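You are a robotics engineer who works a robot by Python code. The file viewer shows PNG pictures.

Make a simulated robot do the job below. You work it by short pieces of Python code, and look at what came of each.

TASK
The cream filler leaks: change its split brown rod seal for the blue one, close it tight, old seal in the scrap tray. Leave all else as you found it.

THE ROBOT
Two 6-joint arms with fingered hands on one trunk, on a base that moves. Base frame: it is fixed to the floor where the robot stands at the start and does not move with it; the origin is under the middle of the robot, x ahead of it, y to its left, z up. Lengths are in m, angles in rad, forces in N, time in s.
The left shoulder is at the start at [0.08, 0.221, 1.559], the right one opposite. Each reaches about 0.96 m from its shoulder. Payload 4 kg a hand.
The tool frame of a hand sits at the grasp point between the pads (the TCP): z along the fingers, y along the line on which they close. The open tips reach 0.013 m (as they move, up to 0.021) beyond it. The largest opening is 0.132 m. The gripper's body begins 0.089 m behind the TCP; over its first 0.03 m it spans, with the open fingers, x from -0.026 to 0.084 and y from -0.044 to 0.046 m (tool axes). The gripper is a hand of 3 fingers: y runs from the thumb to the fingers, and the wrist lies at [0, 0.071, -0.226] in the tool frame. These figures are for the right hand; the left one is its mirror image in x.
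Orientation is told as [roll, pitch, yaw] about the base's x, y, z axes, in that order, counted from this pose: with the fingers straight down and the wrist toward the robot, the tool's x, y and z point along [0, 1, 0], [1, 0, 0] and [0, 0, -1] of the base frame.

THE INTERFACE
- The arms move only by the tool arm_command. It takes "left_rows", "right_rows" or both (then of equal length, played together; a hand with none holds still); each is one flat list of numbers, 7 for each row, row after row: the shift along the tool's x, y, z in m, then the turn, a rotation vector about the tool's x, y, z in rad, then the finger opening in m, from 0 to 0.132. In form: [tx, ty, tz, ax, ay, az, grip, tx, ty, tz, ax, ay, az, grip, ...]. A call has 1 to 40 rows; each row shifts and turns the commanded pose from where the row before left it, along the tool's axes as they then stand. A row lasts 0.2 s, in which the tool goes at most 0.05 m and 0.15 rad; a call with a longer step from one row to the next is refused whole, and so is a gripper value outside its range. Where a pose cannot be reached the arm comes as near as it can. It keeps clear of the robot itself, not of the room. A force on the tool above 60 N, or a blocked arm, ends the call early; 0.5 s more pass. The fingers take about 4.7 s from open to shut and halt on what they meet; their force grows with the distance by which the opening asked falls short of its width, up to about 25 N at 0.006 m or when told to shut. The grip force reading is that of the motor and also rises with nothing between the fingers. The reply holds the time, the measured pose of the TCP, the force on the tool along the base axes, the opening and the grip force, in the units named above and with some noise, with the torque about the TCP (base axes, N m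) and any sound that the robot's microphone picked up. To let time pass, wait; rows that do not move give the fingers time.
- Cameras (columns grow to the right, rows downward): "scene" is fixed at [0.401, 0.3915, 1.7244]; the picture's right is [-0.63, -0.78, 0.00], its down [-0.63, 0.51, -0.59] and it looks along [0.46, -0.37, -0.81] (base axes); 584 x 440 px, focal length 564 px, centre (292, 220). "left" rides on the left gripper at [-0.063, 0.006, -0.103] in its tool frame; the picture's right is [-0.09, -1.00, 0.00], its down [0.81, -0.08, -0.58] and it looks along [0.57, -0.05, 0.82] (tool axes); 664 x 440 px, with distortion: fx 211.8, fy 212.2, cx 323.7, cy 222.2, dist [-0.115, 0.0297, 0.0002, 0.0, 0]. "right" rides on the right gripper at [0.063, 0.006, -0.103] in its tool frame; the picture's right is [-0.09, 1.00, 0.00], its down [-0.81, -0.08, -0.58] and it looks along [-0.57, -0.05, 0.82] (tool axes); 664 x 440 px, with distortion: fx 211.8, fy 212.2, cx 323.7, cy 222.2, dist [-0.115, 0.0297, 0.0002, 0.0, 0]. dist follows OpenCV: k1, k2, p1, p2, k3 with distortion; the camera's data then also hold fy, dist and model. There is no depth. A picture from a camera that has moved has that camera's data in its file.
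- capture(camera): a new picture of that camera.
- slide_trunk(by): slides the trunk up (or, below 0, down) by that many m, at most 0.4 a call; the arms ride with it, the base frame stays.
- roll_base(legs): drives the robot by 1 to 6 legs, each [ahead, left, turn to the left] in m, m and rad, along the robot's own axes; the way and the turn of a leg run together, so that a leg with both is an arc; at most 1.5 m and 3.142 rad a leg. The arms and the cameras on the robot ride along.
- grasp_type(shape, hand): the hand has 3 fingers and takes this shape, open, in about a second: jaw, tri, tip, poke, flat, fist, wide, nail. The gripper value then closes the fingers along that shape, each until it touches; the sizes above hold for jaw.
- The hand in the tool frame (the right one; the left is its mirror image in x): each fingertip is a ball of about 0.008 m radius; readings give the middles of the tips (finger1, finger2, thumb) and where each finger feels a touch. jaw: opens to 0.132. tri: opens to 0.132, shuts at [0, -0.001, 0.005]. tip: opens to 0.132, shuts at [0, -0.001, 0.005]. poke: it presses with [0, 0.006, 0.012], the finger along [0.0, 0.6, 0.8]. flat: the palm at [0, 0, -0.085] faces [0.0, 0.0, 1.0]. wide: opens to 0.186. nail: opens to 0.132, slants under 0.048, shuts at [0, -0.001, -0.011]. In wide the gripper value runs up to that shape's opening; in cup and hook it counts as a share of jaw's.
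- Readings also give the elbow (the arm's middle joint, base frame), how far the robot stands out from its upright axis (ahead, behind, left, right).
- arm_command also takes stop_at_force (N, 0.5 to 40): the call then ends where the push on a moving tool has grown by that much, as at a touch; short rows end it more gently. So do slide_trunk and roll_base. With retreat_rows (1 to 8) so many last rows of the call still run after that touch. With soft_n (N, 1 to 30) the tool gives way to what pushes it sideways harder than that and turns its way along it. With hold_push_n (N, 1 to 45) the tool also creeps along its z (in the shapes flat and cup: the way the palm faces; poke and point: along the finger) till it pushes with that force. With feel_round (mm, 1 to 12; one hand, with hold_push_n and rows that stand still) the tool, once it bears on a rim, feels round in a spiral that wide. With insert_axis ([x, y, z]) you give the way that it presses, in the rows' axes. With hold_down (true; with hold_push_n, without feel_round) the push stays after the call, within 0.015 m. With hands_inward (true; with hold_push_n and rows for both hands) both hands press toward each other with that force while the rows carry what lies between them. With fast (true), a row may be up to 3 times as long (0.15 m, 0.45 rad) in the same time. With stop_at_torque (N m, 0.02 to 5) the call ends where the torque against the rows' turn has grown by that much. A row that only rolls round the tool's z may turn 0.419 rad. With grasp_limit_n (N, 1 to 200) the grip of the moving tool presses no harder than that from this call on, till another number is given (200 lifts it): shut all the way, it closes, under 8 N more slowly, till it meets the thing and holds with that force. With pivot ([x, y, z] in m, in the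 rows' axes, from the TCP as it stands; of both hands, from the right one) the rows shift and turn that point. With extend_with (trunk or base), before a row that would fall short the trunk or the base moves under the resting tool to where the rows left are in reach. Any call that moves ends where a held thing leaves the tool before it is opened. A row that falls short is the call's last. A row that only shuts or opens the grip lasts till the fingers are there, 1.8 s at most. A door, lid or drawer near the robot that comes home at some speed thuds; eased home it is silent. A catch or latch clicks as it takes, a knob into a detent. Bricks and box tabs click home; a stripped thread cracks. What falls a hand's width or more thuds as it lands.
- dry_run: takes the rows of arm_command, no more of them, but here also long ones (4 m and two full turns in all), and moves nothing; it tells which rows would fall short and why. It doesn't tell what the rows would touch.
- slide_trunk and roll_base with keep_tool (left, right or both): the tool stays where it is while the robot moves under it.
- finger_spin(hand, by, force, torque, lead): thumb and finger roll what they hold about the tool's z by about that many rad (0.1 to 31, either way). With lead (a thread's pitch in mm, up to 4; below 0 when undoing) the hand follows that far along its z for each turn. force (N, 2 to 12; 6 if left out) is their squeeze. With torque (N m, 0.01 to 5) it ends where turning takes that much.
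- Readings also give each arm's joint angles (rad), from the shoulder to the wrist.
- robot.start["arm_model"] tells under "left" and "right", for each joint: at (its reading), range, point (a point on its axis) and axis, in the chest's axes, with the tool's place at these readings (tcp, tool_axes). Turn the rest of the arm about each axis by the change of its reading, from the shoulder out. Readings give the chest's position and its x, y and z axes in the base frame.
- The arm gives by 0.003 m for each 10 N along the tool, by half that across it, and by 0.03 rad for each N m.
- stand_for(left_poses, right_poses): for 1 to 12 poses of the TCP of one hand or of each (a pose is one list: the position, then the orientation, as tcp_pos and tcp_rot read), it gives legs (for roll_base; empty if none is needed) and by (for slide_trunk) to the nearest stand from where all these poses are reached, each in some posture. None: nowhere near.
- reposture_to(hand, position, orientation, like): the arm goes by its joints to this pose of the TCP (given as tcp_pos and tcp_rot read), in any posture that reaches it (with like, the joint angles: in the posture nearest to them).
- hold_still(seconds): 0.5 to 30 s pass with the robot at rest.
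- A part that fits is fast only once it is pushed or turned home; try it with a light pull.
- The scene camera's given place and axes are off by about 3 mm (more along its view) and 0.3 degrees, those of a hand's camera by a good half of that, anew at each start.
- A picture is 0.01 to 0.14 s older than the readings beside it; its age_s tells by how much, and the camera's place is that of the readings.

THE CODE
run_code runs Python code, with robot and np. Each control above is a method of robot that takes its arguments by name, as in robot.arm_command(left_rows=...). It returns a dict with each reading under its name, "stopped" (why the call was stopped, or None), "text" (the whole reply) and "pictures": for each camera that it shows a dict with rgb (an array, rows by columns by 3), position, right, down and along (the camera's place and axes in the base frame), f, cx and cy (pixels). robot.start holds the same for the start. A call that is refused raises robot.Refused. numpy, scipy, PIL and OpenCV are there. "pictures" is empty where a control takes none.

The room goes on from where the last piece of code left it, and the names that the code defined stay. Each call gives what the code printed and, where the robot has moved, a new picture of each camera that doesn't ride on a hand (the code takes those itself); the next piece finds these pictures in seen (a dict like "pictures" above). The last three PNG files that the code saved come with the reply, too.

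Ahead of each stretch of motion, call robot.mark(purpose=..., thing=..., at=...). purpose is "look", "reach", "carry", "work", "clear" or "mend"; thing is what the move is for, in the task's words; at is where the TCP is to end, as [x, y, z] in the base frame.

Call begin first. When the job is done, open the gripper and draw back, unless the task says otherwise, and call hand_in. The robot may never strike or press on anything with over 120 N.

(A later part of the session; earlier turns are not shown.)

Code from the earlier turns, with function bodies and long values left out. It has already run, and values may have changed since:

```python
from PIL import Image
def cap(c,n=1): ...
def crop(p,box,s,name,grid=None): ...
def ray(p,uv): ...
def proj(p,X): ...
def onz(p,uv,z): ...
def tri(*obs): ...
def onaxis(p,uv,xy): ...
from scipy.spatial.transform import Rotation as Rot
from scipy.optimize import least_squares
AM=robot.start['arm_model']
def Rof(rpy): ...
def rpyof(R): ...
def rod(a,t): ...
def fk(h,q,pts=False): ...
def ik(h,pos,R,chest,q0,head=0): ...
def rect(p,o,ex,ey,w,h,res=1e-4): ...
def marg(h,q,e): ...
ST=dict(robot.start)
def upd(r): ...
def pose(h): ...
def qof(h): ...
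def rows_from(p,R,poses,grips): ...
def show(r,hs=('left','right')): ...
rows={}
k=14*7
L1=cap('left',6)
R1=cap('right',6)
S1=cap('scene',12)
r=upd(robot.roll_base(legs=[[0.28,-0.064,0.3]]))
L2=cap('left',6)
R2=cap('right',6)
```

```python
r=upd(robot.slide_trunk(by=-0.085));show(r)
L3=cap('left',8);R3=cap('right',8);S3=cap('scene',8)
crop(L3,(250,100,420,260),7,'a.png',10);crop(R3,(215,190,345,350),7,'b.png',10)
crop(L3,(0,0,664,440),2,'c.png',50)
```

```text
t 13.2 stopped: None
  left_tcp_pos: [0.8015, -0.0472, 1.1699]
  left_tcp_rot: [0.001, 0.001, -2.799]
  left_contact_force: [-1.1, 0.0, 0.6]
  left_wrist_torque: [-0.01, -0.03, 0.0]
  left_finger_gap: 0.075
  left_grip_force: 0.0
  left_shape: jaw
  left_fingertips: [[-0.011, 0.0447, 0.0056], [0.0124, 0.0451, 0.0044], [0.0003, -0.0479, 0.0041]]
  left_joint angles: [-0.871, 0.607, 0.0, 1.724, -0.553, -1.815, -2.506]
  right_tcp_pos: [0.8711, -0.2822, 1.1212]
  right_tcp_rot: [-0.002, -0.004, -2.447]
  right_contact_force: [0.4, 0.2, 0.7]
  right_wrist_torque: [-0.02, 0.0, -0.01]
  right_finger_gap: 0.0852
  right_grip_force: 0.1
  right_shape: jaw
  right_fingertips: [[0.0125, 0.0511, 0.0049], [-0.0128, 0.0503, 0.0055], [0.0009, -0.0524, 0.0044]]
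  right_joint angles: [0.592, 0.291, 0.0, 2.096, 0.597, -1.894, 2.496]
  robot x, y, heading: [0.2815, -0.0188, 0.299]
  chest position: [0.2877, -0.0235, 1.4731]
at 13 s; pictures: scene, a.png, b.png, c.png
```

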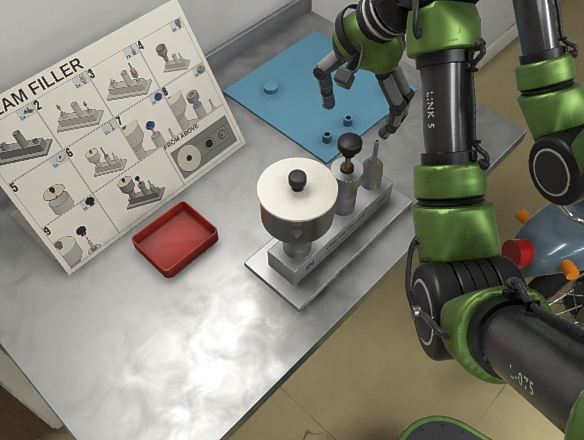

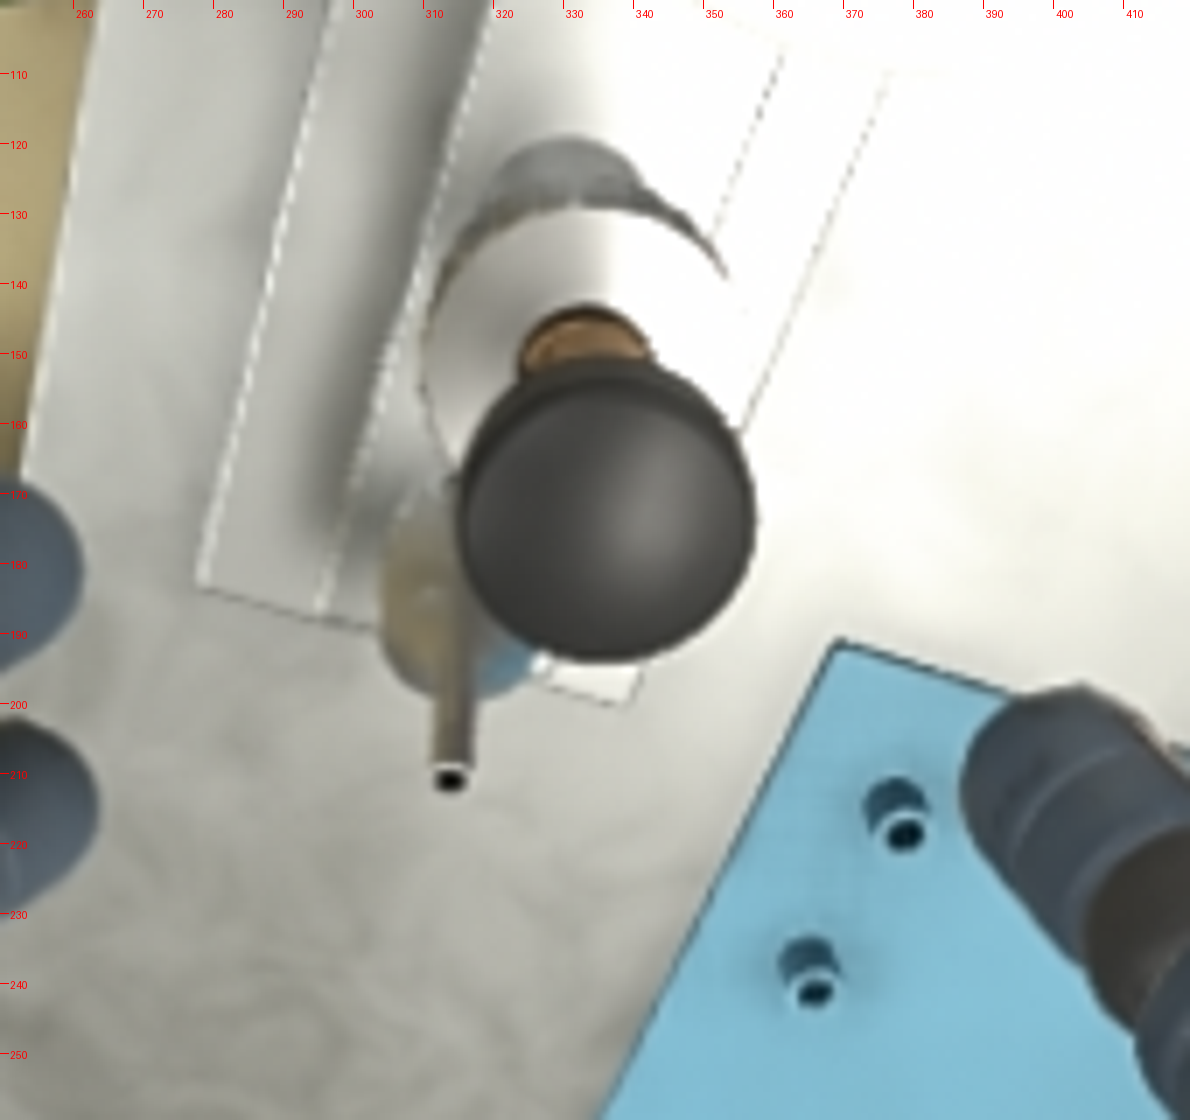

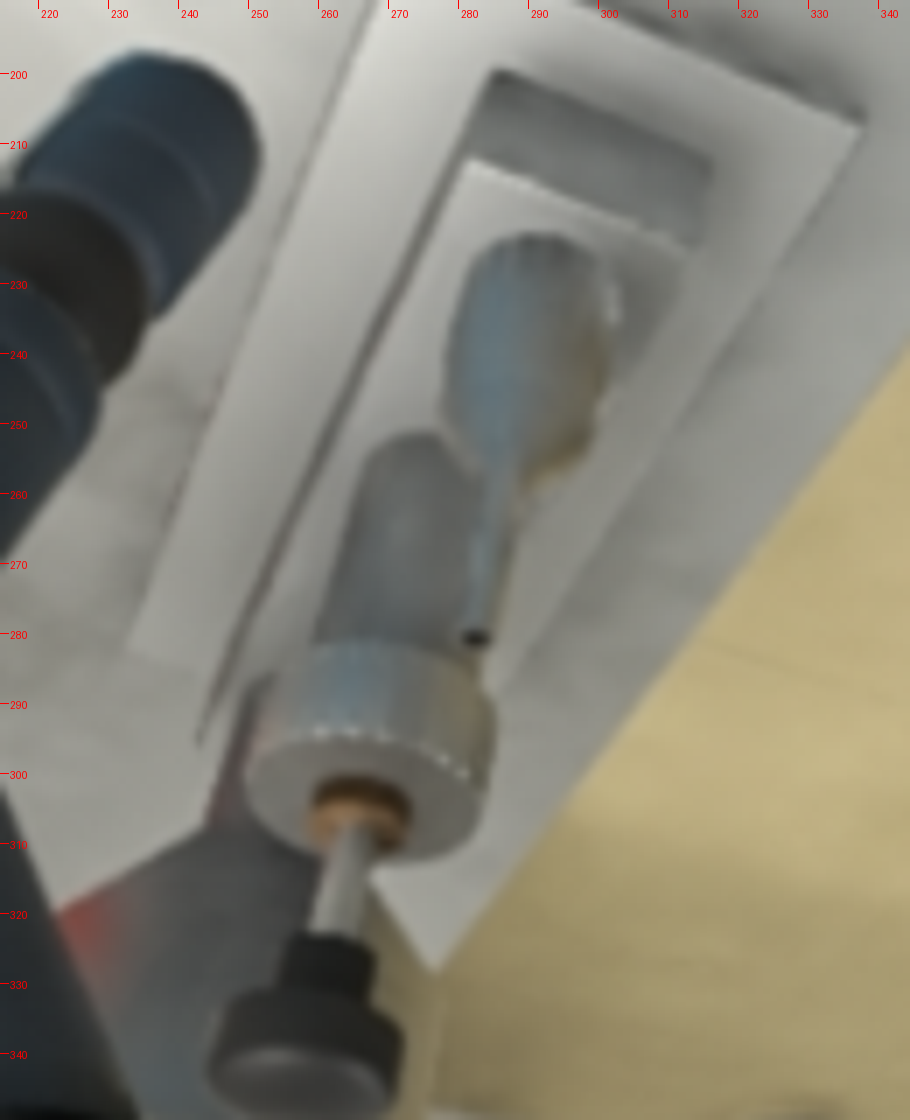

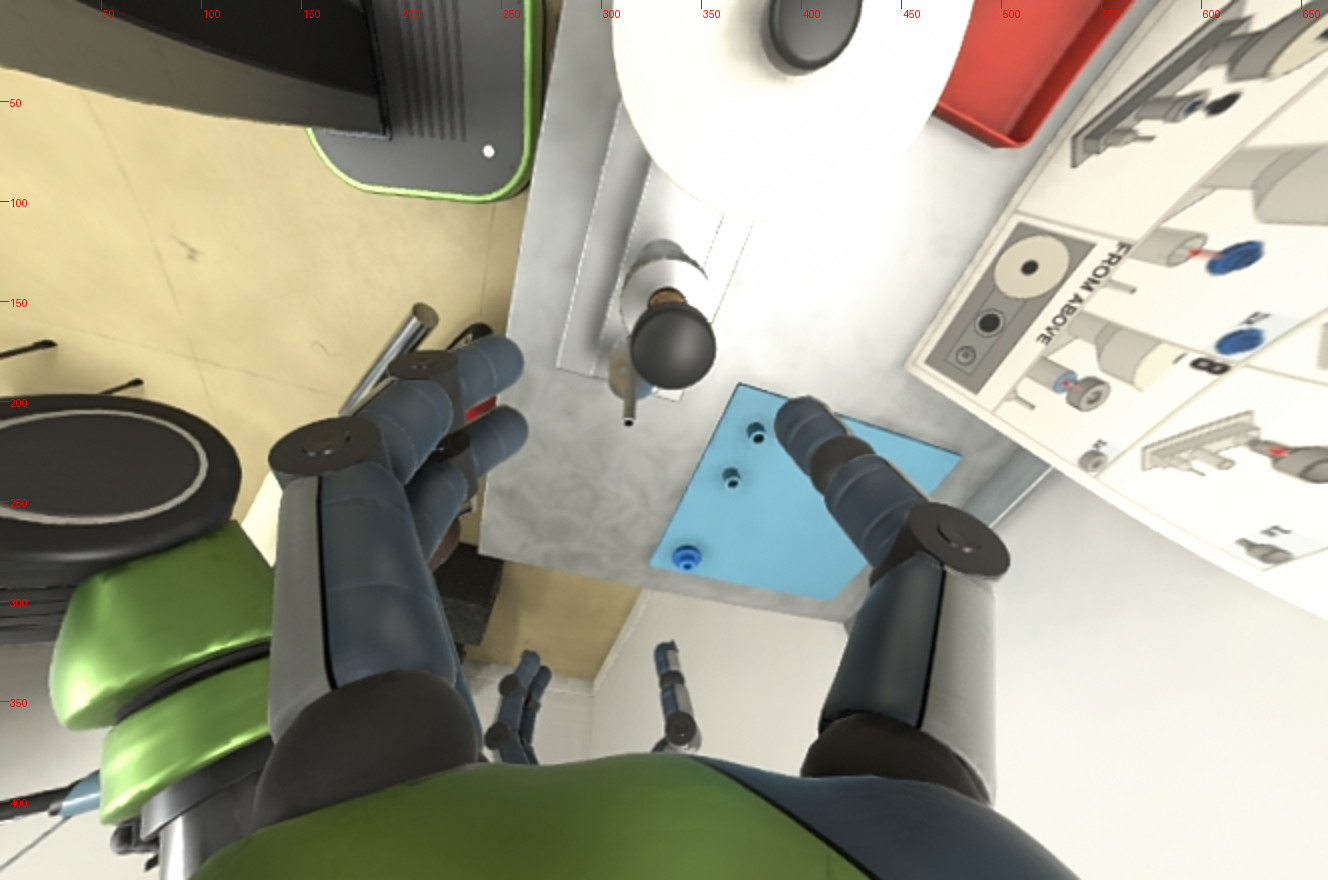

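```python
def blob(p,uv,r=2.2):
    g=p['f32'].mean(2);u,v=uv
    for it in range(6):
        x0,y0=int(round(u)),int(round(v));n=int(r+2)
        Y,X=np.mgrid[max(y0-n,0):y0+n+1,max(x0-n,0):x0+n+1];w=g[Y,X];m=np.clip(r+.5-np.hypot(X-u,Y-v),0,1)
        lo=w[m>0].min();hi=np.percentile(w[m>0],70);W=np.clip(hi-w,0,None)**2*m
        u,v=(W*X).sum()/W.sum(),(W*Y).sum()/W.sum()
    return np.array([u,v])
LM={'noz':[0.827,-0.128,1.045],'s1':[1.003,-0.239,0.902],'s2':[0.994,-0.174,0.902],'blue':[1.025,-0.39,0.903]}
V={'S':('scene',S1),'L1':('left',L1),'L2':('left',L2),'L3':('left',L3),'R2':('right',R2),'R3':('right',R3)}
init={'S':dict(noz=(376.7,140.4),s1=(347.8,117),s2=(326.5,133.5),blue=(391.8,80.6)),
'L1':dict(s1=(249.6,279.5),s2=(271,290)),
'L2':dict(noz=(315,182.5),s1=(360,219.5),s2=(371,199),blue=(341,258)),
'L3':dict(noz=(313.8,211),s1=(366,241.2),s2=(378.8,218.6),blue=(343.5,281.5)),
'R2':dict(noz=(290.5,240),s1=(246.5,105),s2=(236.5,139),blue=(276,8.5)),
'R3':dict(noz=(282.4,280.6))}
for k in ['s1','s2']: init['R3'][k]=proj(R3,LM[k])[0]
OBS=[]
for vn,d in init.items():
    for k,uv in d.items():
        b=blob(V[vn][1],uv,3.5 if (vn[0]=='R' and k!='noz') else 2.0);OBS.append((vn,k,b));print(vn,k,np.round(uv,1),b)
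def corr(p,x):
    q=dict(p);B=np.stack([p['right'],p['down'],p['along']],1)
    q['position']=p['position']+B@x[:3];B2=B@Rot.from_rotvec(x[3:6]).as_matrix()
    q['right'],q['down'],q['along']=B2.T;return q
def bundle():
    names=list(LM);cams=['scene','left','right'];vs=[v for v in V if V[v][0]!='scene']
    def unpack(x):
        C={c:x[6*i:6*i+6] for i,c in enumerate(cams)};X={n:x[18+3*i:21+3*i] for i,n in enumerate(names)}
        o=18+3*len(names);D={v:x[o+6*i:o+6*i+6] for i,v in enumerate(vs)};return C,X,D
    def f(x):
        C,X,D=unpack(x);e=[]
        for vn,k,b in OBS:
            c,p=V[vn];e+=list((proj(corr(p,C[c]+D.get(vn,0)),X[k])[0]-b)/0.25)
        e+=list(C['scene']/[.003,.003,.005,.005,.005,.005])
        for c in cams[1:]:e+=list(C[c]/[.0017,.0017,.0025,.003,.003,.003])
        for v in vs:e+=list(D[v]/[.0004,.0004,.0004,.001,.001,.001])
        return np.array(e)
    s=least_squares(f,np.r_[np.zeros(18),np.concatenate([LM[n] for n in names]),np.zeros(6*len(vs))],x_scale=1e-3)
    print('res',np.round(s.fun[:2*len(OBS)]*.25,2));return unpack(s.x)
C,X,D=bundle();print(C,X)
crop(R3,(0,0,664,440),2,'c.png',50)
```

```text
S noz [376.7 140.4] [376.764  140.5236]
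S s1 [347.8 117. ] [347.9007 117.1173]
S s2 [326.5 133.5] [326.9866 133.587 ]
S blue [391.8  80.6] [392.0251  80.6367]
L1 s1 [249.6 279.5] [249.4884 279.6857]
L1 s2 [271 290] [270.9957 290.0574]
L2 noz [315.  182.5] [315.2057 182.7244]
L2 s1 [360.  219.5] [360.3929 220.235 ]
L2 s2 [371 199] [371.1249 199.4058]
L2 blue [341 258] [340.7734 259.9584]
L3 noz [313.8 211. ] [313.8722 211.0825]
L3 s1 [366.  241.2] [366.0142 241.4559]
L3 s2 [378.8 218.6] [378.9713 218.8964]
L3 blue [343.5 281.5] [343.2624 282.8577]
R2 noz [290.5 240. ] [290.5391 240.0704]
R2 s1 [246.5 105. ] [246.053  105.7099]
R2 s2 [236.5 139. ] [236.0896 139.4539]
R2 blue [276.    8.5] [276.4344   8.5234]
R3 noz [282.4 280.6] [282.3691 280.8247]
R3 s1 [226.  103.8] [233.4679 105.8764]
R3 s2 [216.1 146.7] [221.9621 146.2653]
res [-0.4  -0.44  0.25  0.19 -0.03  0.19  0.18  0.11  0.02 -0.1   0.04 -0.14
 -0.04 -0.08 -0.07  0.13 -0.1   0.14  0.11  0.16  0.01  0.06  0.03 -0.16
 -0.11 -0.02  0.18 -0.04 -0.72  1.27  0.93 -0.85  0.61 -1.12  0.01  0.02
  0.97 -1.01 -1.02  0.68 -0.75  0.95]
{'scene': array([-0.007 , -0.0051,  0.0061, -0.0104,  0.0022,  0.0031]), 'left': array([ 0.0004, -0.0017,  0.0051,  0.0023,  0.0025, -0.0006]), 'right': array([-0.0013,  0.0038, -0.001 ,  0.0076, -0.0015, -0.0077])} {'noz': array([ 0.8267, -0.122 ,  1.0439]), 's1': array([ 0.9995, -0.2324,  0.8974]), 's2': array([ 0.9917, -0.1677,  0.8973]), 'blue': array([ 1.0181, -0.3775,  0.9034])}
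at 13 s; pictures: c.png
```

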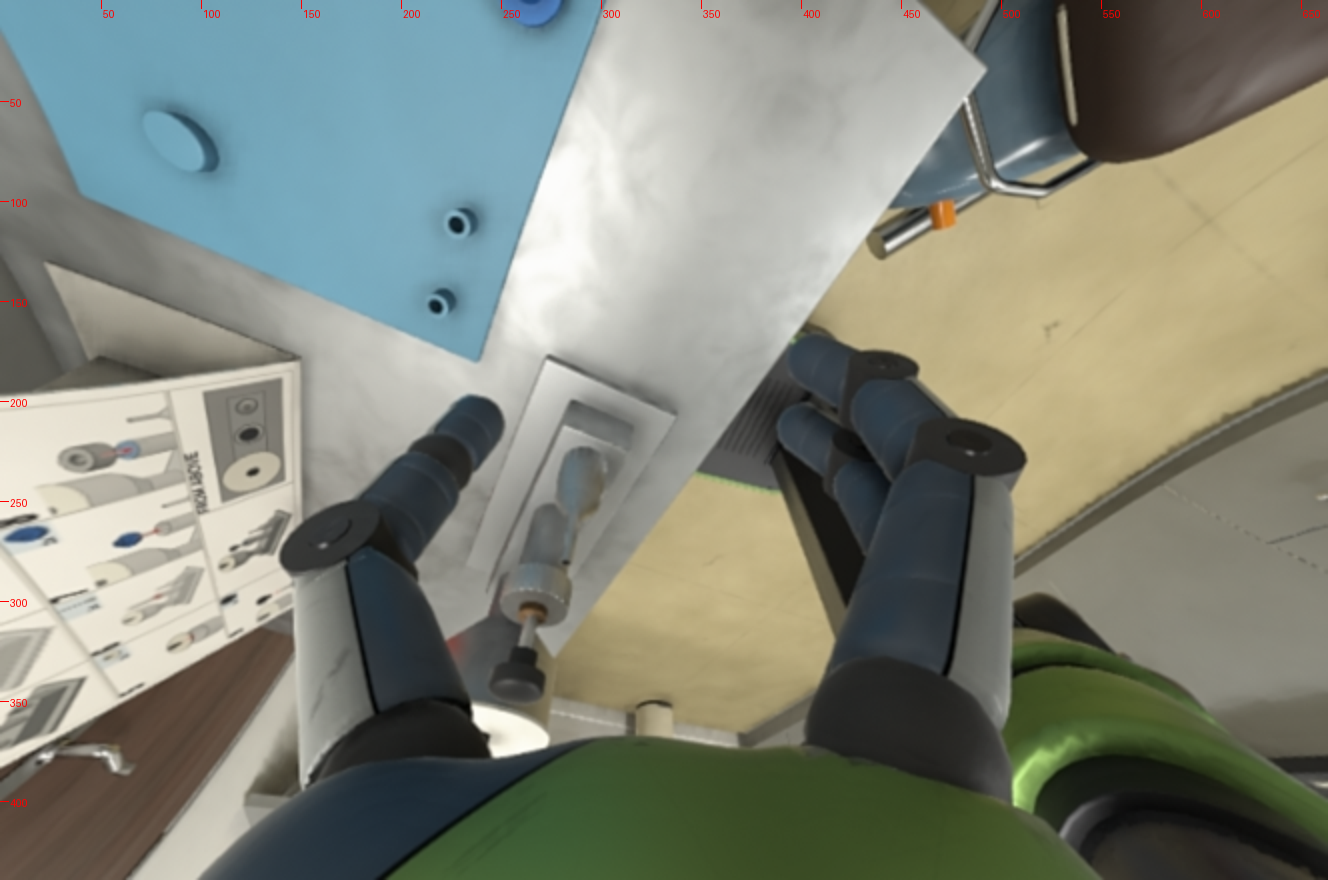

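```python
OBS=[o for o in OBS if not(o[0]=='R3' and o[1]!='noz')]
OBS+=[('R3','s1',blob(R3,(228,112),4)),('R3','s2',blob(R3,(218,152.5),3.5))]
C,X,D=bundle();print(C,X)
from PIL import ImageDraw
def circ(c,r,n=60):
    t=np.linspace(0,2*np.pi,n);return np.array(c)+r*np.stack([np.cos(t),np.sin(t),0*t],1)
def ov(p,box,s,curves,gamma=1):
    a=(255*(p['f32']/255)**gamma).astype(np.uint8)
    im=Image.fromarray(a).crop(box); im=im.resize((im.width*s,im.height*s),Image.BICUBIC);d=ImageDraw.Draw(im)
    for c in curves:
        uv=(proj(p,c)-box[:2]+.5)*s
        for u,v in uv:d.ellipse([u-1,v-1,u+1,v+1],fill=(255,0,0))
    return im
def around(p,Xc,w,h=None):
    u,v=proj(p,Xc)[0];h=h or w;return (int(u-w/2),int(v-h/2),int(u-w/2)+w,int(v-h/2)+h)
def mont(ims,name):
    W=sum(i.width for i in ims);H=max(i.height for i in ims);o=Image.new('RGB',(W,H));x=0
    for i in ims:o.paste(i,(x,0));x+=i.width
    o.save(name)
def cv_(v): return corr(V[v][1],C[V[v][0]]+D.get(v,0))
print(tri((cv_('S'),(346.5,168.8)),(cv_('L1'),(289.3,329.5)),(cv_('R3'),(266.5,303.3))))
kt=tri((cv_('S'),(349.6,141.3)),(cv_('L3'),(336.4,174.3)),(cv_('L2'),(331.7,146.5)),(cv_('R3'),(257.4,343)));print(kt)
ax=kt[0][:2]
def model(ax): return [circ((*ax,z),r) for z,r in [(1.098,.019),(1.087,.019),(1.072,.01),(1.043,.0105),(1.036,.026),(1.012,.026)]]
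mont([ov(cv_(v),around(cv_(v),(*ax,1.06),w),s,model(ax),.7) for v,w,s in [('S',80,8),('L1',110,6)]],'a.png')
mont([ov(cv_(v),around(cv_(v),(*ax,1.06),w),s,model(ax),.7) for v,w,s in [('L3',90,8),('R3',90,8)]],'b.png')
```

```text
res [-0.25 -0.07  0.11 -0.02 -0.    0.01  0.15  0.1  -0.01  0.04 -0.   -0.09
 -0.06  0.13  0.07  0.04 -0.05  0.01 -0.03  0.03 -0.04 -0.09  0.18 -0.09
 -0.05  0.01  0.02  0.01  0.06 -0.11  0.1   0.05 -0.04  0.1  -0.12  0.
  0.07  0.08  0.02 -0.05 -0.09 -0.05]
{'scene': array([-0.0045, -0.0002,  0.0038, -0.0042,  0.0005,  0.0059]), 'left': array([-0.0005, -0.0007,  0.0007,  0.    ,  0.0012, -0.0008]), 'right': array([ 0.0002,  0.0007, -0.0011, -0.0006,  0.0003, -0.0041])} {'noz': array([ 0.8258, -0.1239,  1.0437]), 's1': array([ 0.9963, -0.2303,  0.9052]), 's2': array([ 0.9883, -0.166 ,  0.9049]), 'blue': array([ 1.0136, -0.3738,  0.9121])}
(array([ 0.8169, -0.0491,  1.0349]), [0.0005, 0.0016, 0.0012])
(array([ 0.8169, -0.0496,  1.0962]), [0.0013, 0.0003, 0.0012, 0.0007])
at 13 s; pictures: a.png, b.png
```

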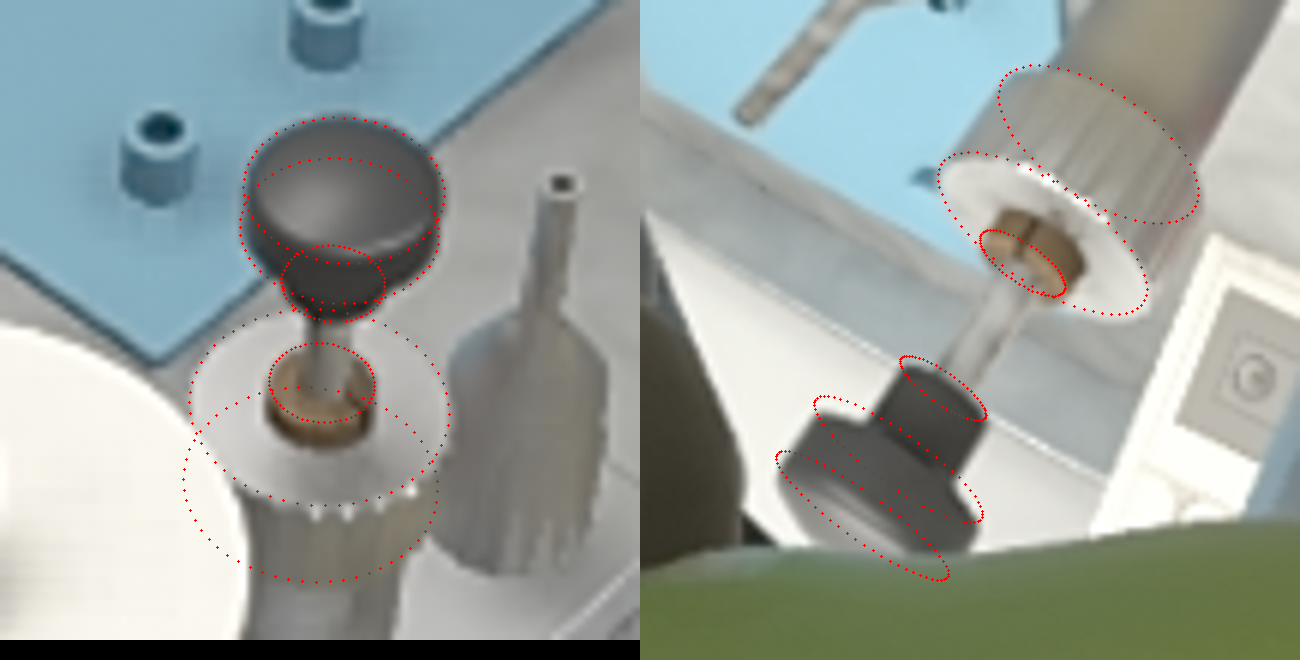

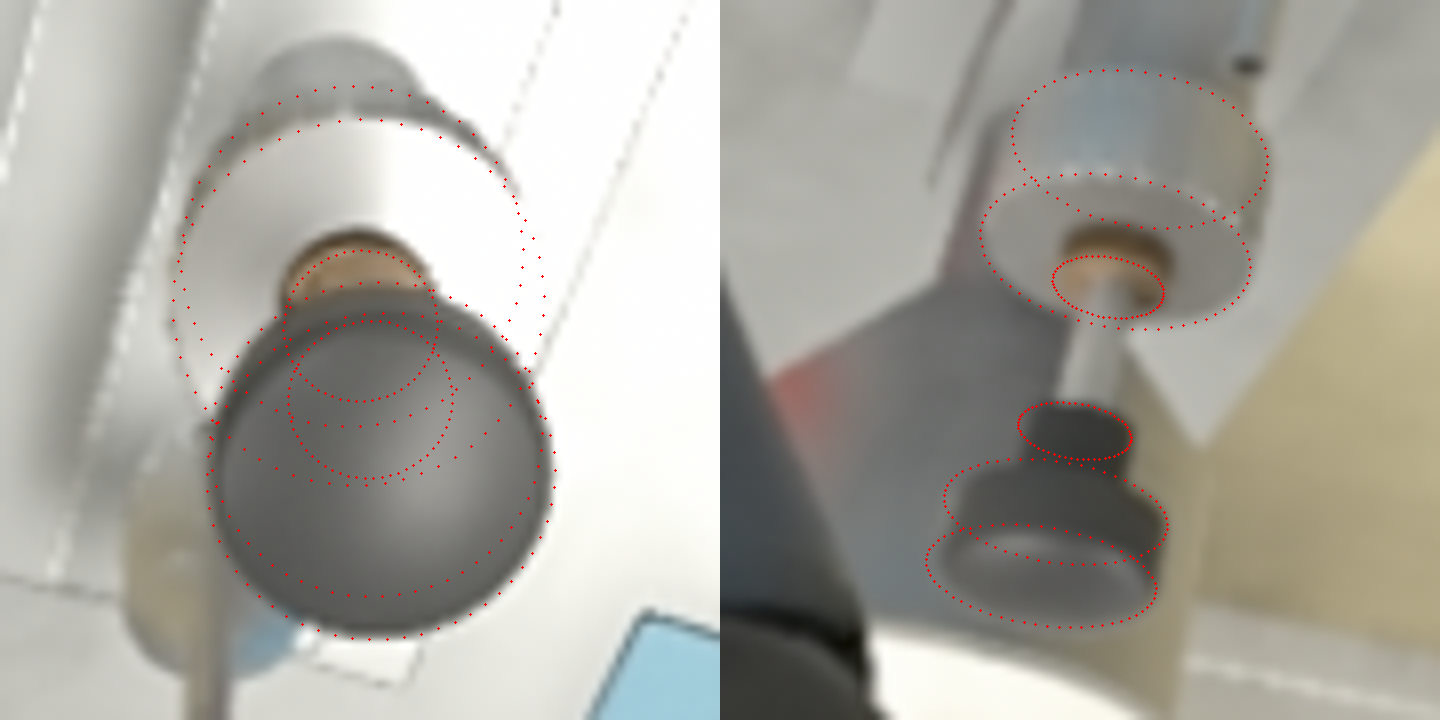

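```python
from scipy.interpolate import CubicSpline, PchipInterpolator
AX=np.array([0.8168,-0.0494])
def plan(h,wps,grip,yaw=None,R=None,v=0.03,g0=None,n=None,p0=None):
    p,R0_=pose(h)
    if p0 is not None:p=np.array(p0)
    Rf=R if R is not None else (R0_ if yaw is None else Rof([0,0,yaw]))
    W=np.array([p]+[np.array(w,float) for w in wps]);d=np.r_[0,np.cumsum(np.linalg.norm(np.diff(W,axis=0),axis=1)+1e-6)]
    sp=PchipInterpolator(d/d[-1],W);rv=Rot.from_matrix(R0_.T@Rf).as_rotvec()
    n=n or max(1,int(np.ceil(max(d[-1]*1.3/v,np.linalg.norm(rv)*1.3/0.13))))
    s=np.linspace(0,1,n+1)[1:];s=0.45*s+0.55*(3*s**2-2*s**3)
    ps=[(sp(t),R0_@Rot.from_rotvec(rv*t).as_matrix()) for t in s]
    gs=[grip]*n if g0 is None else g0+(grip-g0)*np.clip(s*1.5,0,1)
    return rows_from(p,R0_,ps,gs)
def go(h,rows,quiet=False,**kw):
    r=upd(robot.arm_command(**{h+'_rows':rows},**kw))
    if not quiet: show(r,(h,))
    return r
def dry(h,rows):
    t=robot.dry_run(**{h+'_rows':rows})['text'];print(t.split('\n')[0]);return 'every row is in reach' in t
def cc(c,n=6): return corr(cap(c,n),C[c])
yL=-2.8;ty=Rof([0,0,yL])[:,1]
KG=np.r_[AX,1.0965]-0.001*ty
robot.mark(purpose='reach',thing="knob on the cream filler's rod",at=KG.tolist())
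rw=plan('left',[KG+[0,0,0.03],KG],0.056,yaw=yL,v=0.018,g0=0.075)
if dry('left',rw): go('left',rw)
Lc=cc('left');Rc=cc('right');Sc=cc('scene')
def model(ax): return [circ((*ax,z),r) for z,r in [(1.098,.018),(1.087,.018),(1.072,.01),(1.042,.0105),(1.036,.026),(1.012,.026)]]
mont([ov(Lc,(230,120,420,280),4,model(AX),.7),ov(Rc,around(Rc,(*AX,1.08),110),6,model(AX),.7)],'a.png')
```

```text
every row is in reach
t 15.0 stopped: None
  left_tcp_pos: [0.8168, -0.0483, 1.0962]
  left_tcp_rot: [0.001, 0.001, -2.799]
  left_contact_force: [-0.7, 0.7, 0.5]
  left_wrist_torque: [-0.01, 0.0, 0.0]
  left_finger_gap: 0.0558
  left_grip_force: 0.1
  left_shape: jaw
  left_fingertips: [[-0.0121, 0.035, 0.0053], [0.0116, 0.0363, 0.0046], [0.0004, -0.0366, 0.0036]]
  left_joint angles: [-0.857, 0.539, 0.0, 1.595, -0.529, -1.639, -2.414]
  left joints allow a turn about the tool's z of: [0.524, -0.698]
  robot x, y, heading: [0.2815, -0.0188, 0.299]
  chest position: [0.2876, -0.0241, 1.4732]
at 15 s; pictures: scene, a.png
```

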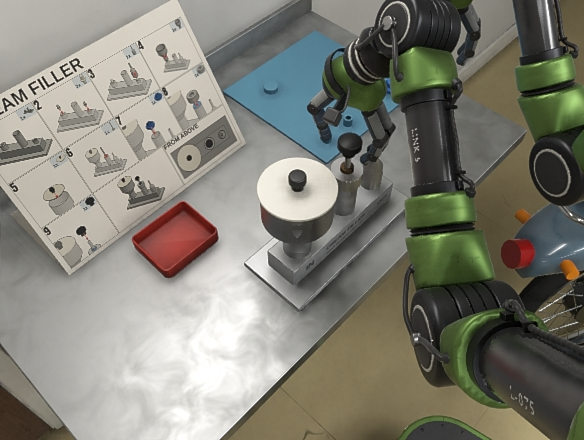

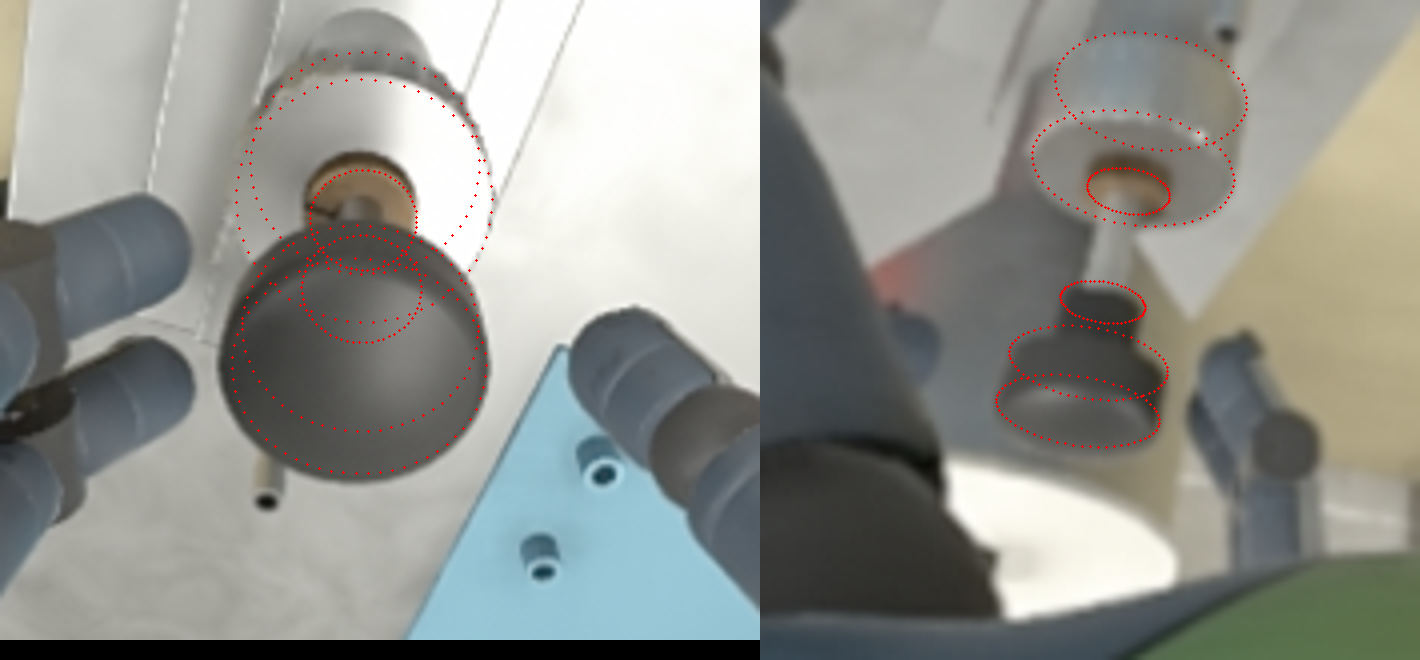

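```python
r=go('left',[0.0003,0.0008,0,0,0,0,0.045, 0,0,0,0,0,0,0.0, 0,0,0,0,0,0,0.0, 0,0,0,0,0,0,0.0])
Lk=cc('left');Rk=cc('right');Sk=cc('scene')
mont([ov(Lk,(230,120,420,280),4,model(AX),.7),ov(Rk,around(Rk,(*AX,1.08),110),6,model(AX),.7)],'a.png')
KG0=pose('left')
```

```text
t 16.9 stopped: None
  left_tcp_pos: [0.8164, -0.0477, 1.094]
  left_tcp_rot: [0.001, 0.003, -2.799]
  left_contact_force: [0.2, 0.3, -0.3]
  left_mean force: [-0.22, -0.31, -0.08]
  left_wrist_torque: [-0.03, -0.02, 0.01]
  left_finger_gap: 0.0319
  left_grip_force: 24.6
  left_shape: jaw
  left_fingertips: [[-0.0116, 0.0235, 0.0045], [0.0117, 0.0231, 0.0056], [-0.0007, -0.0223, 0.0031]]
  left_touch: [[-0.0103, 0.0188, 0.0039], [0.009, 0.0187, 0.0038], [-0.0001, -0.0161, 0.0027]]
  left_joint angles: [-0.859, 0.536, 0.0, 1.597, -0.531, -1.639, -2.412]
  left joints allow a turn about the tool's z of: [0.524, -0.698]
  robot x, y, heading: [0.2815, -0.0188, 0.299]
  chest position: [0.2876, -0.0241, 1.4732]
at 17 s; pictures: scene, a.png
```

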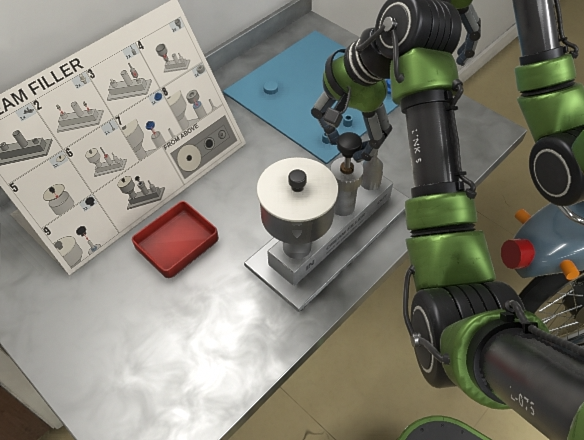

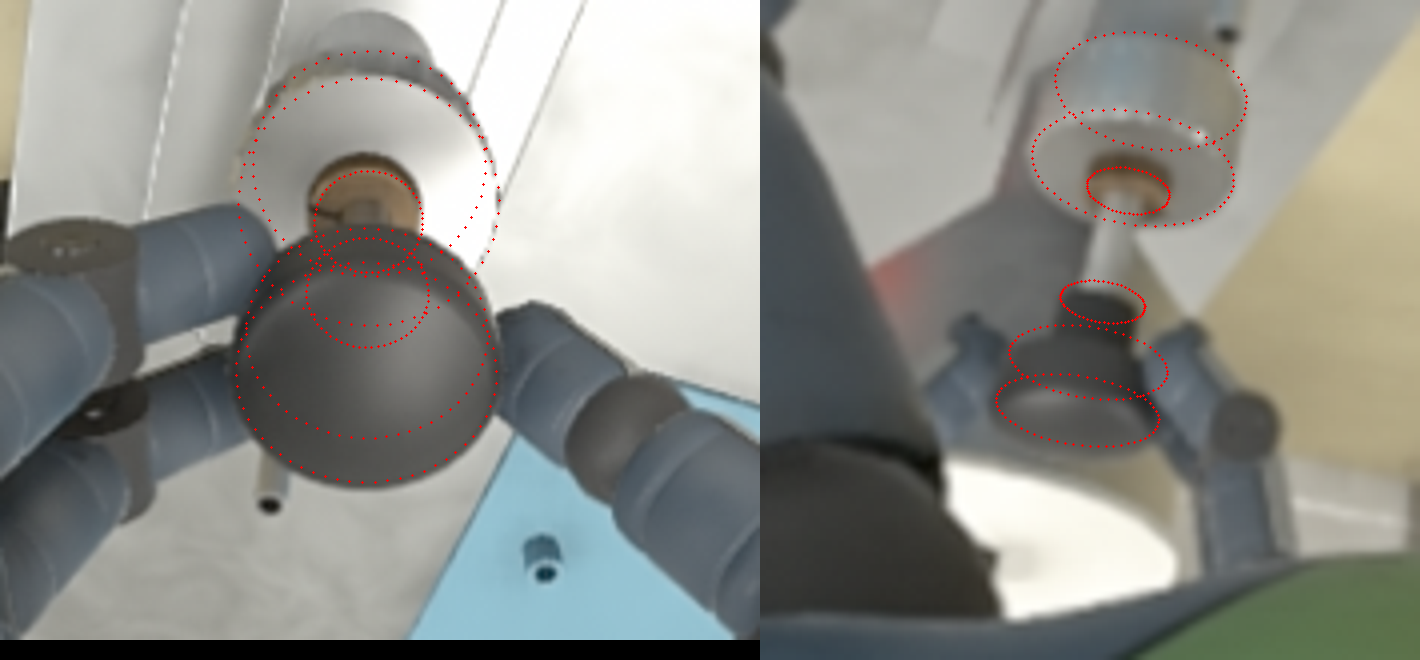

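```python
robot.mark(purpose='work',thing="knob on the cream filler's rod",at=[0.8164,-0.0477,1.125])
r=go('left',[0,0,-0.004,0,0,0,0.0]*7,stop_at_force=22)
Rc=cc('right');Sc=cc('scene')
mont([ov(Sc,around(Sc,(*AX,1.08),80),8,model(AX),.7),ov(Rc,around(Rc,(*AX,1.08),110),6,model(AX),.7)],'a.png')
```

```text
t 18.8 stopped: None
  left_tcp_pos: [0.8179, -0.0486, 1.1235]
  left_tcp_rot: [0.001, 0.001, -2.799]
  left_contact_force: [0.0, -0.5, -1.6]
  left_wrist_torque: [-0.02, 0.0, -0.02]
  left_finger_gap: 0.0318
  left_grip_force: 24.8
  left_shape: jaw
  left_fingertips: [[-0.0116, 0.0235, 0.0045], [0.0117, 0.0231, 0.0056], [-0.0007, -0.0223, 0.0031]]
  left_touch: [[-0.01, 0.0185, 0.0038], [0.0088, 0.0192, 0.0043], [0.0004, -0.0157, 0.0032]]
  left_joint angles: [-0.857, 0.574, 0.0, 1.628, -0.532, -1.696, -2.449]
  left joints allow a turn about the tool's z of: [0.524, -0.698]
  robot x, y, heading: [0.2815, -0.0188, 0.299]
  chest position: [0.2878, -0.0241, 1.4732]
at 19 s; pictures: scene, a.png
```

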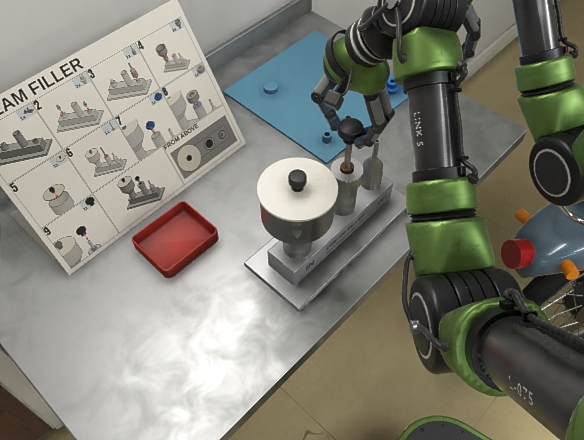

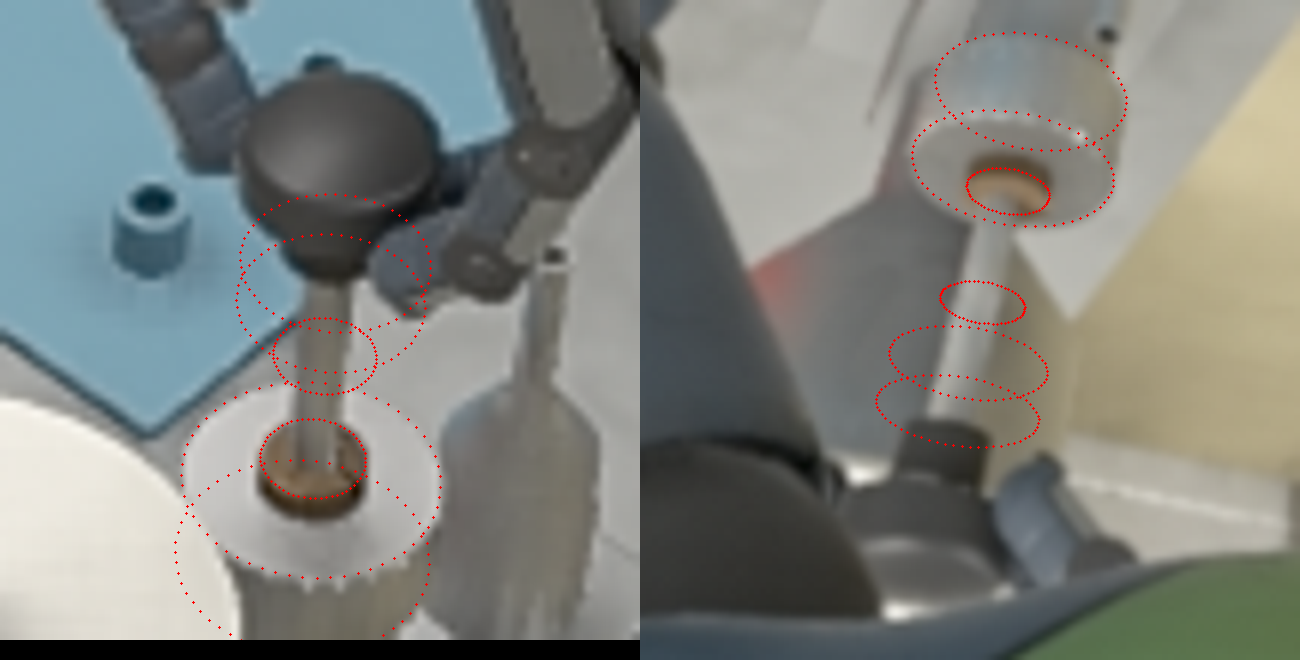

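```python
robot.mark(purpose='work',thing="knob on the cream filler's rod",at=[0.817,-0.048,1.185])
p,R=pose('left');d=R.T@np.array([-0.001,0.0005,0])/3
rw=[d[0],d[1],-0.004,0,0,0,0.0]*3+[0,0,-0.004,0,0,0,0.0]*12
if dry('left',rw): r=go('left',rw,stop_at_force=18)
Lc=cc('left');Rc=cc('right');Sc=cc('scene')
mont([ov(Sc,around(Sc,(*AX,1.11),110),6,model(AX),.7),ov(Rc,around(Rc,(*AX,1.08),110),6,model(AX),.7)],'a.png')
```

```text
every row is in reach
t 22.5 stopped: None
  left_tcp_pos: [0.8159, -0.0487, 1.1835]
  left_tcp_rot: [0.001, 0.003, -2.799]
  left_contact_force: [0.3, 0.2, -0.1]
  left_wrist_torque: [0.02, -0.03, 0.02]
  left_finger_gap: 0.0318
  left_grip_force: 24.7
  left_shape: jaw
  left_fingertips: [[-0.0118, 0.0231, 0.0052], [0.0117, 0.0231, 0.0056], [-0.0007, -0.0223, 0.0031]]
  left_touch: [[-0.0104, 0.0191, 0.0036], [0.0083, 0.019, 0.003], [0.0001, -0.0169, 0.0032]]
  left_joint angles: [-0.859, 0.66, 0.0, 1.677, -0.546, -1.813, -2.519]
  left joints allow a turn about the tool's z of: [0.524, -0.524]
  robot x, y, heading: [0.2815, -0.0188, 0.299]
  chest position: [0.2878, -0.0241, 1.4732]
  heard: pop
at 23 s; pictures: scene, a.png
```

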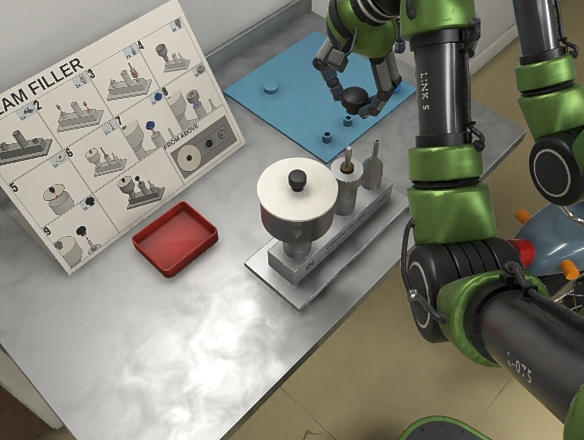

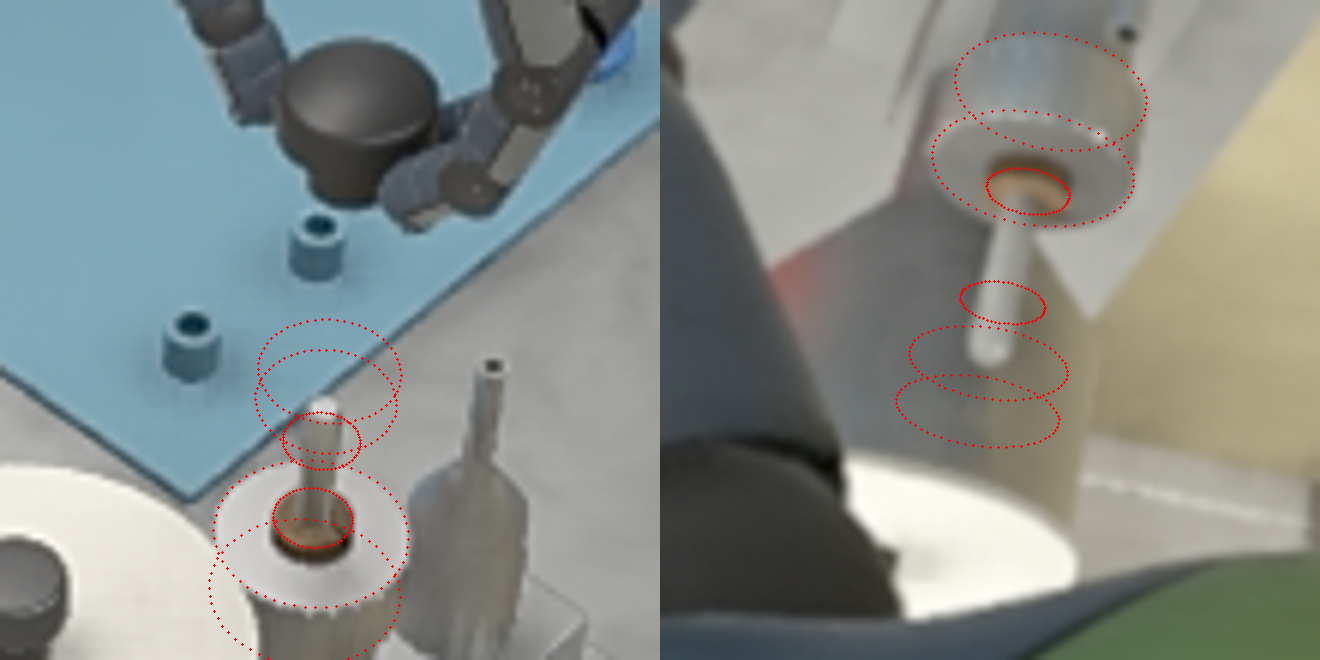

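```python
Lk1=cc('left');Sk1=cc('scene');KG1=pose('left');qL_over=qof('left')
yR=-2.5
robot.mark(purpose='reach',thing="screw cap over the rod seal",at=[*AX.tolist(),1.032])
r=upd(robot.grasp_type(shape='tip',hand='right'));show(r,('right',))
def swing(h,ang,n,grip,lag=0):
    p,R=pose(h);Rc_=np.array(ST['chest axes']).T;sh=np.array(ST['chest position'])+Rc_@np.array(AM[h]['point'][0])
    s=np.linspace(0,1,n+1)[1:];s=0.45*s+0.55*(3*s**2-2*s**3)
    return rows_from(p,R,[(sh+rod([0,0,1],ang*t)@(p-sh),rod([0,0,1],ang*t)@R) for t in s],[grip]*n)
lr=swing('left',1.0,17,0.0)
rr=[0,0,0,0,0,0,0.13,0,0,0,0,0,0,0.125,0,0,0,0,0,0,0.12]+plan('right',[(*AX,1.115)],0.072,yaw=yR,g0=0.12,n=14)
print(robot.dry_run(left_rows=lr,right_rows=rr)['text'])
```

```text
t 23.4 stopped: None
  right_tcp_pos: [0.8702, -0.2824, 1.1195]
  right_tcp_rot: [-0.002, -0.004, -2.447]
  right_contact_force: [-0.1, 0.5, 0.2]
  right_wrist_torque: [0.0, 0.0, -0.01]
  right_finger_gap: 0.1313
  right_grip_force: 0.1
  right_shape: tip
  right_fingertips: [[0.0121, 0.0736, 0.0058], [-0.0125, 0.0743, 0.004], [-0.0004, -0.0747, 0.0033]]
  right_joint angles: [0.592, 0.29, 0.0, 2.093, 0.597, -1.89, 2.494]
  robot x, y, heading: [0.2815, -0.0188, 0.299]
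  chest position: [0.2877, -0.0241, 1.4732]
every row is in reach
left fingertips at the last pose, as now bent (base frame): [[0.775, 0.49, 1.177], [0.798, 0.485, 1.177], [0.797, 0.531, 1.179]]
right fingertips at the last pose, as now bent (base frame): [[0.765, -0.103, 1.11], [0.751, -0.084, 1.11], [0.877, -0.005, 1.111]]
at 23 s; pictures: scene
```

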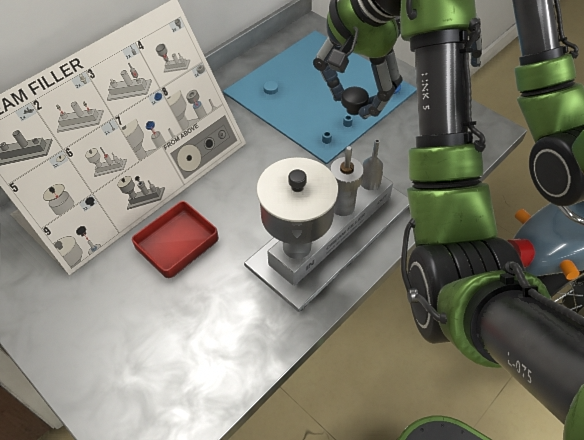

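```python
r=upd(robot.arm_command(left_rows=lr,right_rows=rr));show(r)
R4=cap('right',8);Rc=corr(R4,C['right']);Sc=cc('scene')
def model(ax): return [circ((*ax,z),r) for z,r in [(1.083,.005),(1.042,.0105),(1.036,.026),(1.012,.026)]]
mont([ov(Rc,(220,100,440,280),6,model(AX),.8)],'a.png')
crop(R4,(0,0,664,440),2,'c.png',50)
```

```text
t 28.1 stopped: None
  left_tcp_pos: [0.7921, 0.5118, 1.182]
  left_tcp_rot: [0.0, 0.0, -1.8]
  left_contact_force: [-0.6, 0.6, -0.5]
  left_wrist_torque: [0.01, -0.02, 0.0]
  left_finger_gap: 0.0318
  left_grip_force: 25.0
  left_shape: jaw
  left_fingertips: [[-0.0118, 0.0231, 0.0052], [0.0117, 0.0231, 0.0056], [-0.0007, -0.0223, 0.0031]]
  left_touch: [[-0.0104, 0.019, 0.0029], [0.0088, 0.0185, 0.0029], [0.0, -0.0163, 0.0029]]
  left_joint angles: [0.147, 0.654, 0.0, 1.686, -0.541, -1.815, -2.525]
  right_tcp_pos: [0.8147, -0.0487, 1.1162]
  right_tcp_rot: [-0.001, 0.002, -2.497]
  right_contact_force: [0.0, 0.4, -0.5]
  right_wrist_torque: [-0.04, -0.03, 0.01]
  right_finger_gap: 0.0712
  right_grip_force: 0.0
  right_shape: tip
  right_fingertips: [[0.0119, 0.044, 0.0054], [-0.0127, 0.0439, 0.0051], [0.0002, -0.0447, 0.0043]]
  right_joint angles: [-0.037, 0.161, 0.0, 2.262, 0.201, -1.738, 2.939]
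  left joints allow a turn about the tool's z of: [0.524, -0.524]
  right joints allow a turn about the tool's z of: [0.0, -0.873]
  robot x, y, heading: [0.2815, -0.0188, 0.299]
  chest position: [0.2878, -0.0219, 1.4729]
at 28 s; pictures: scene, a.png, c.png
```

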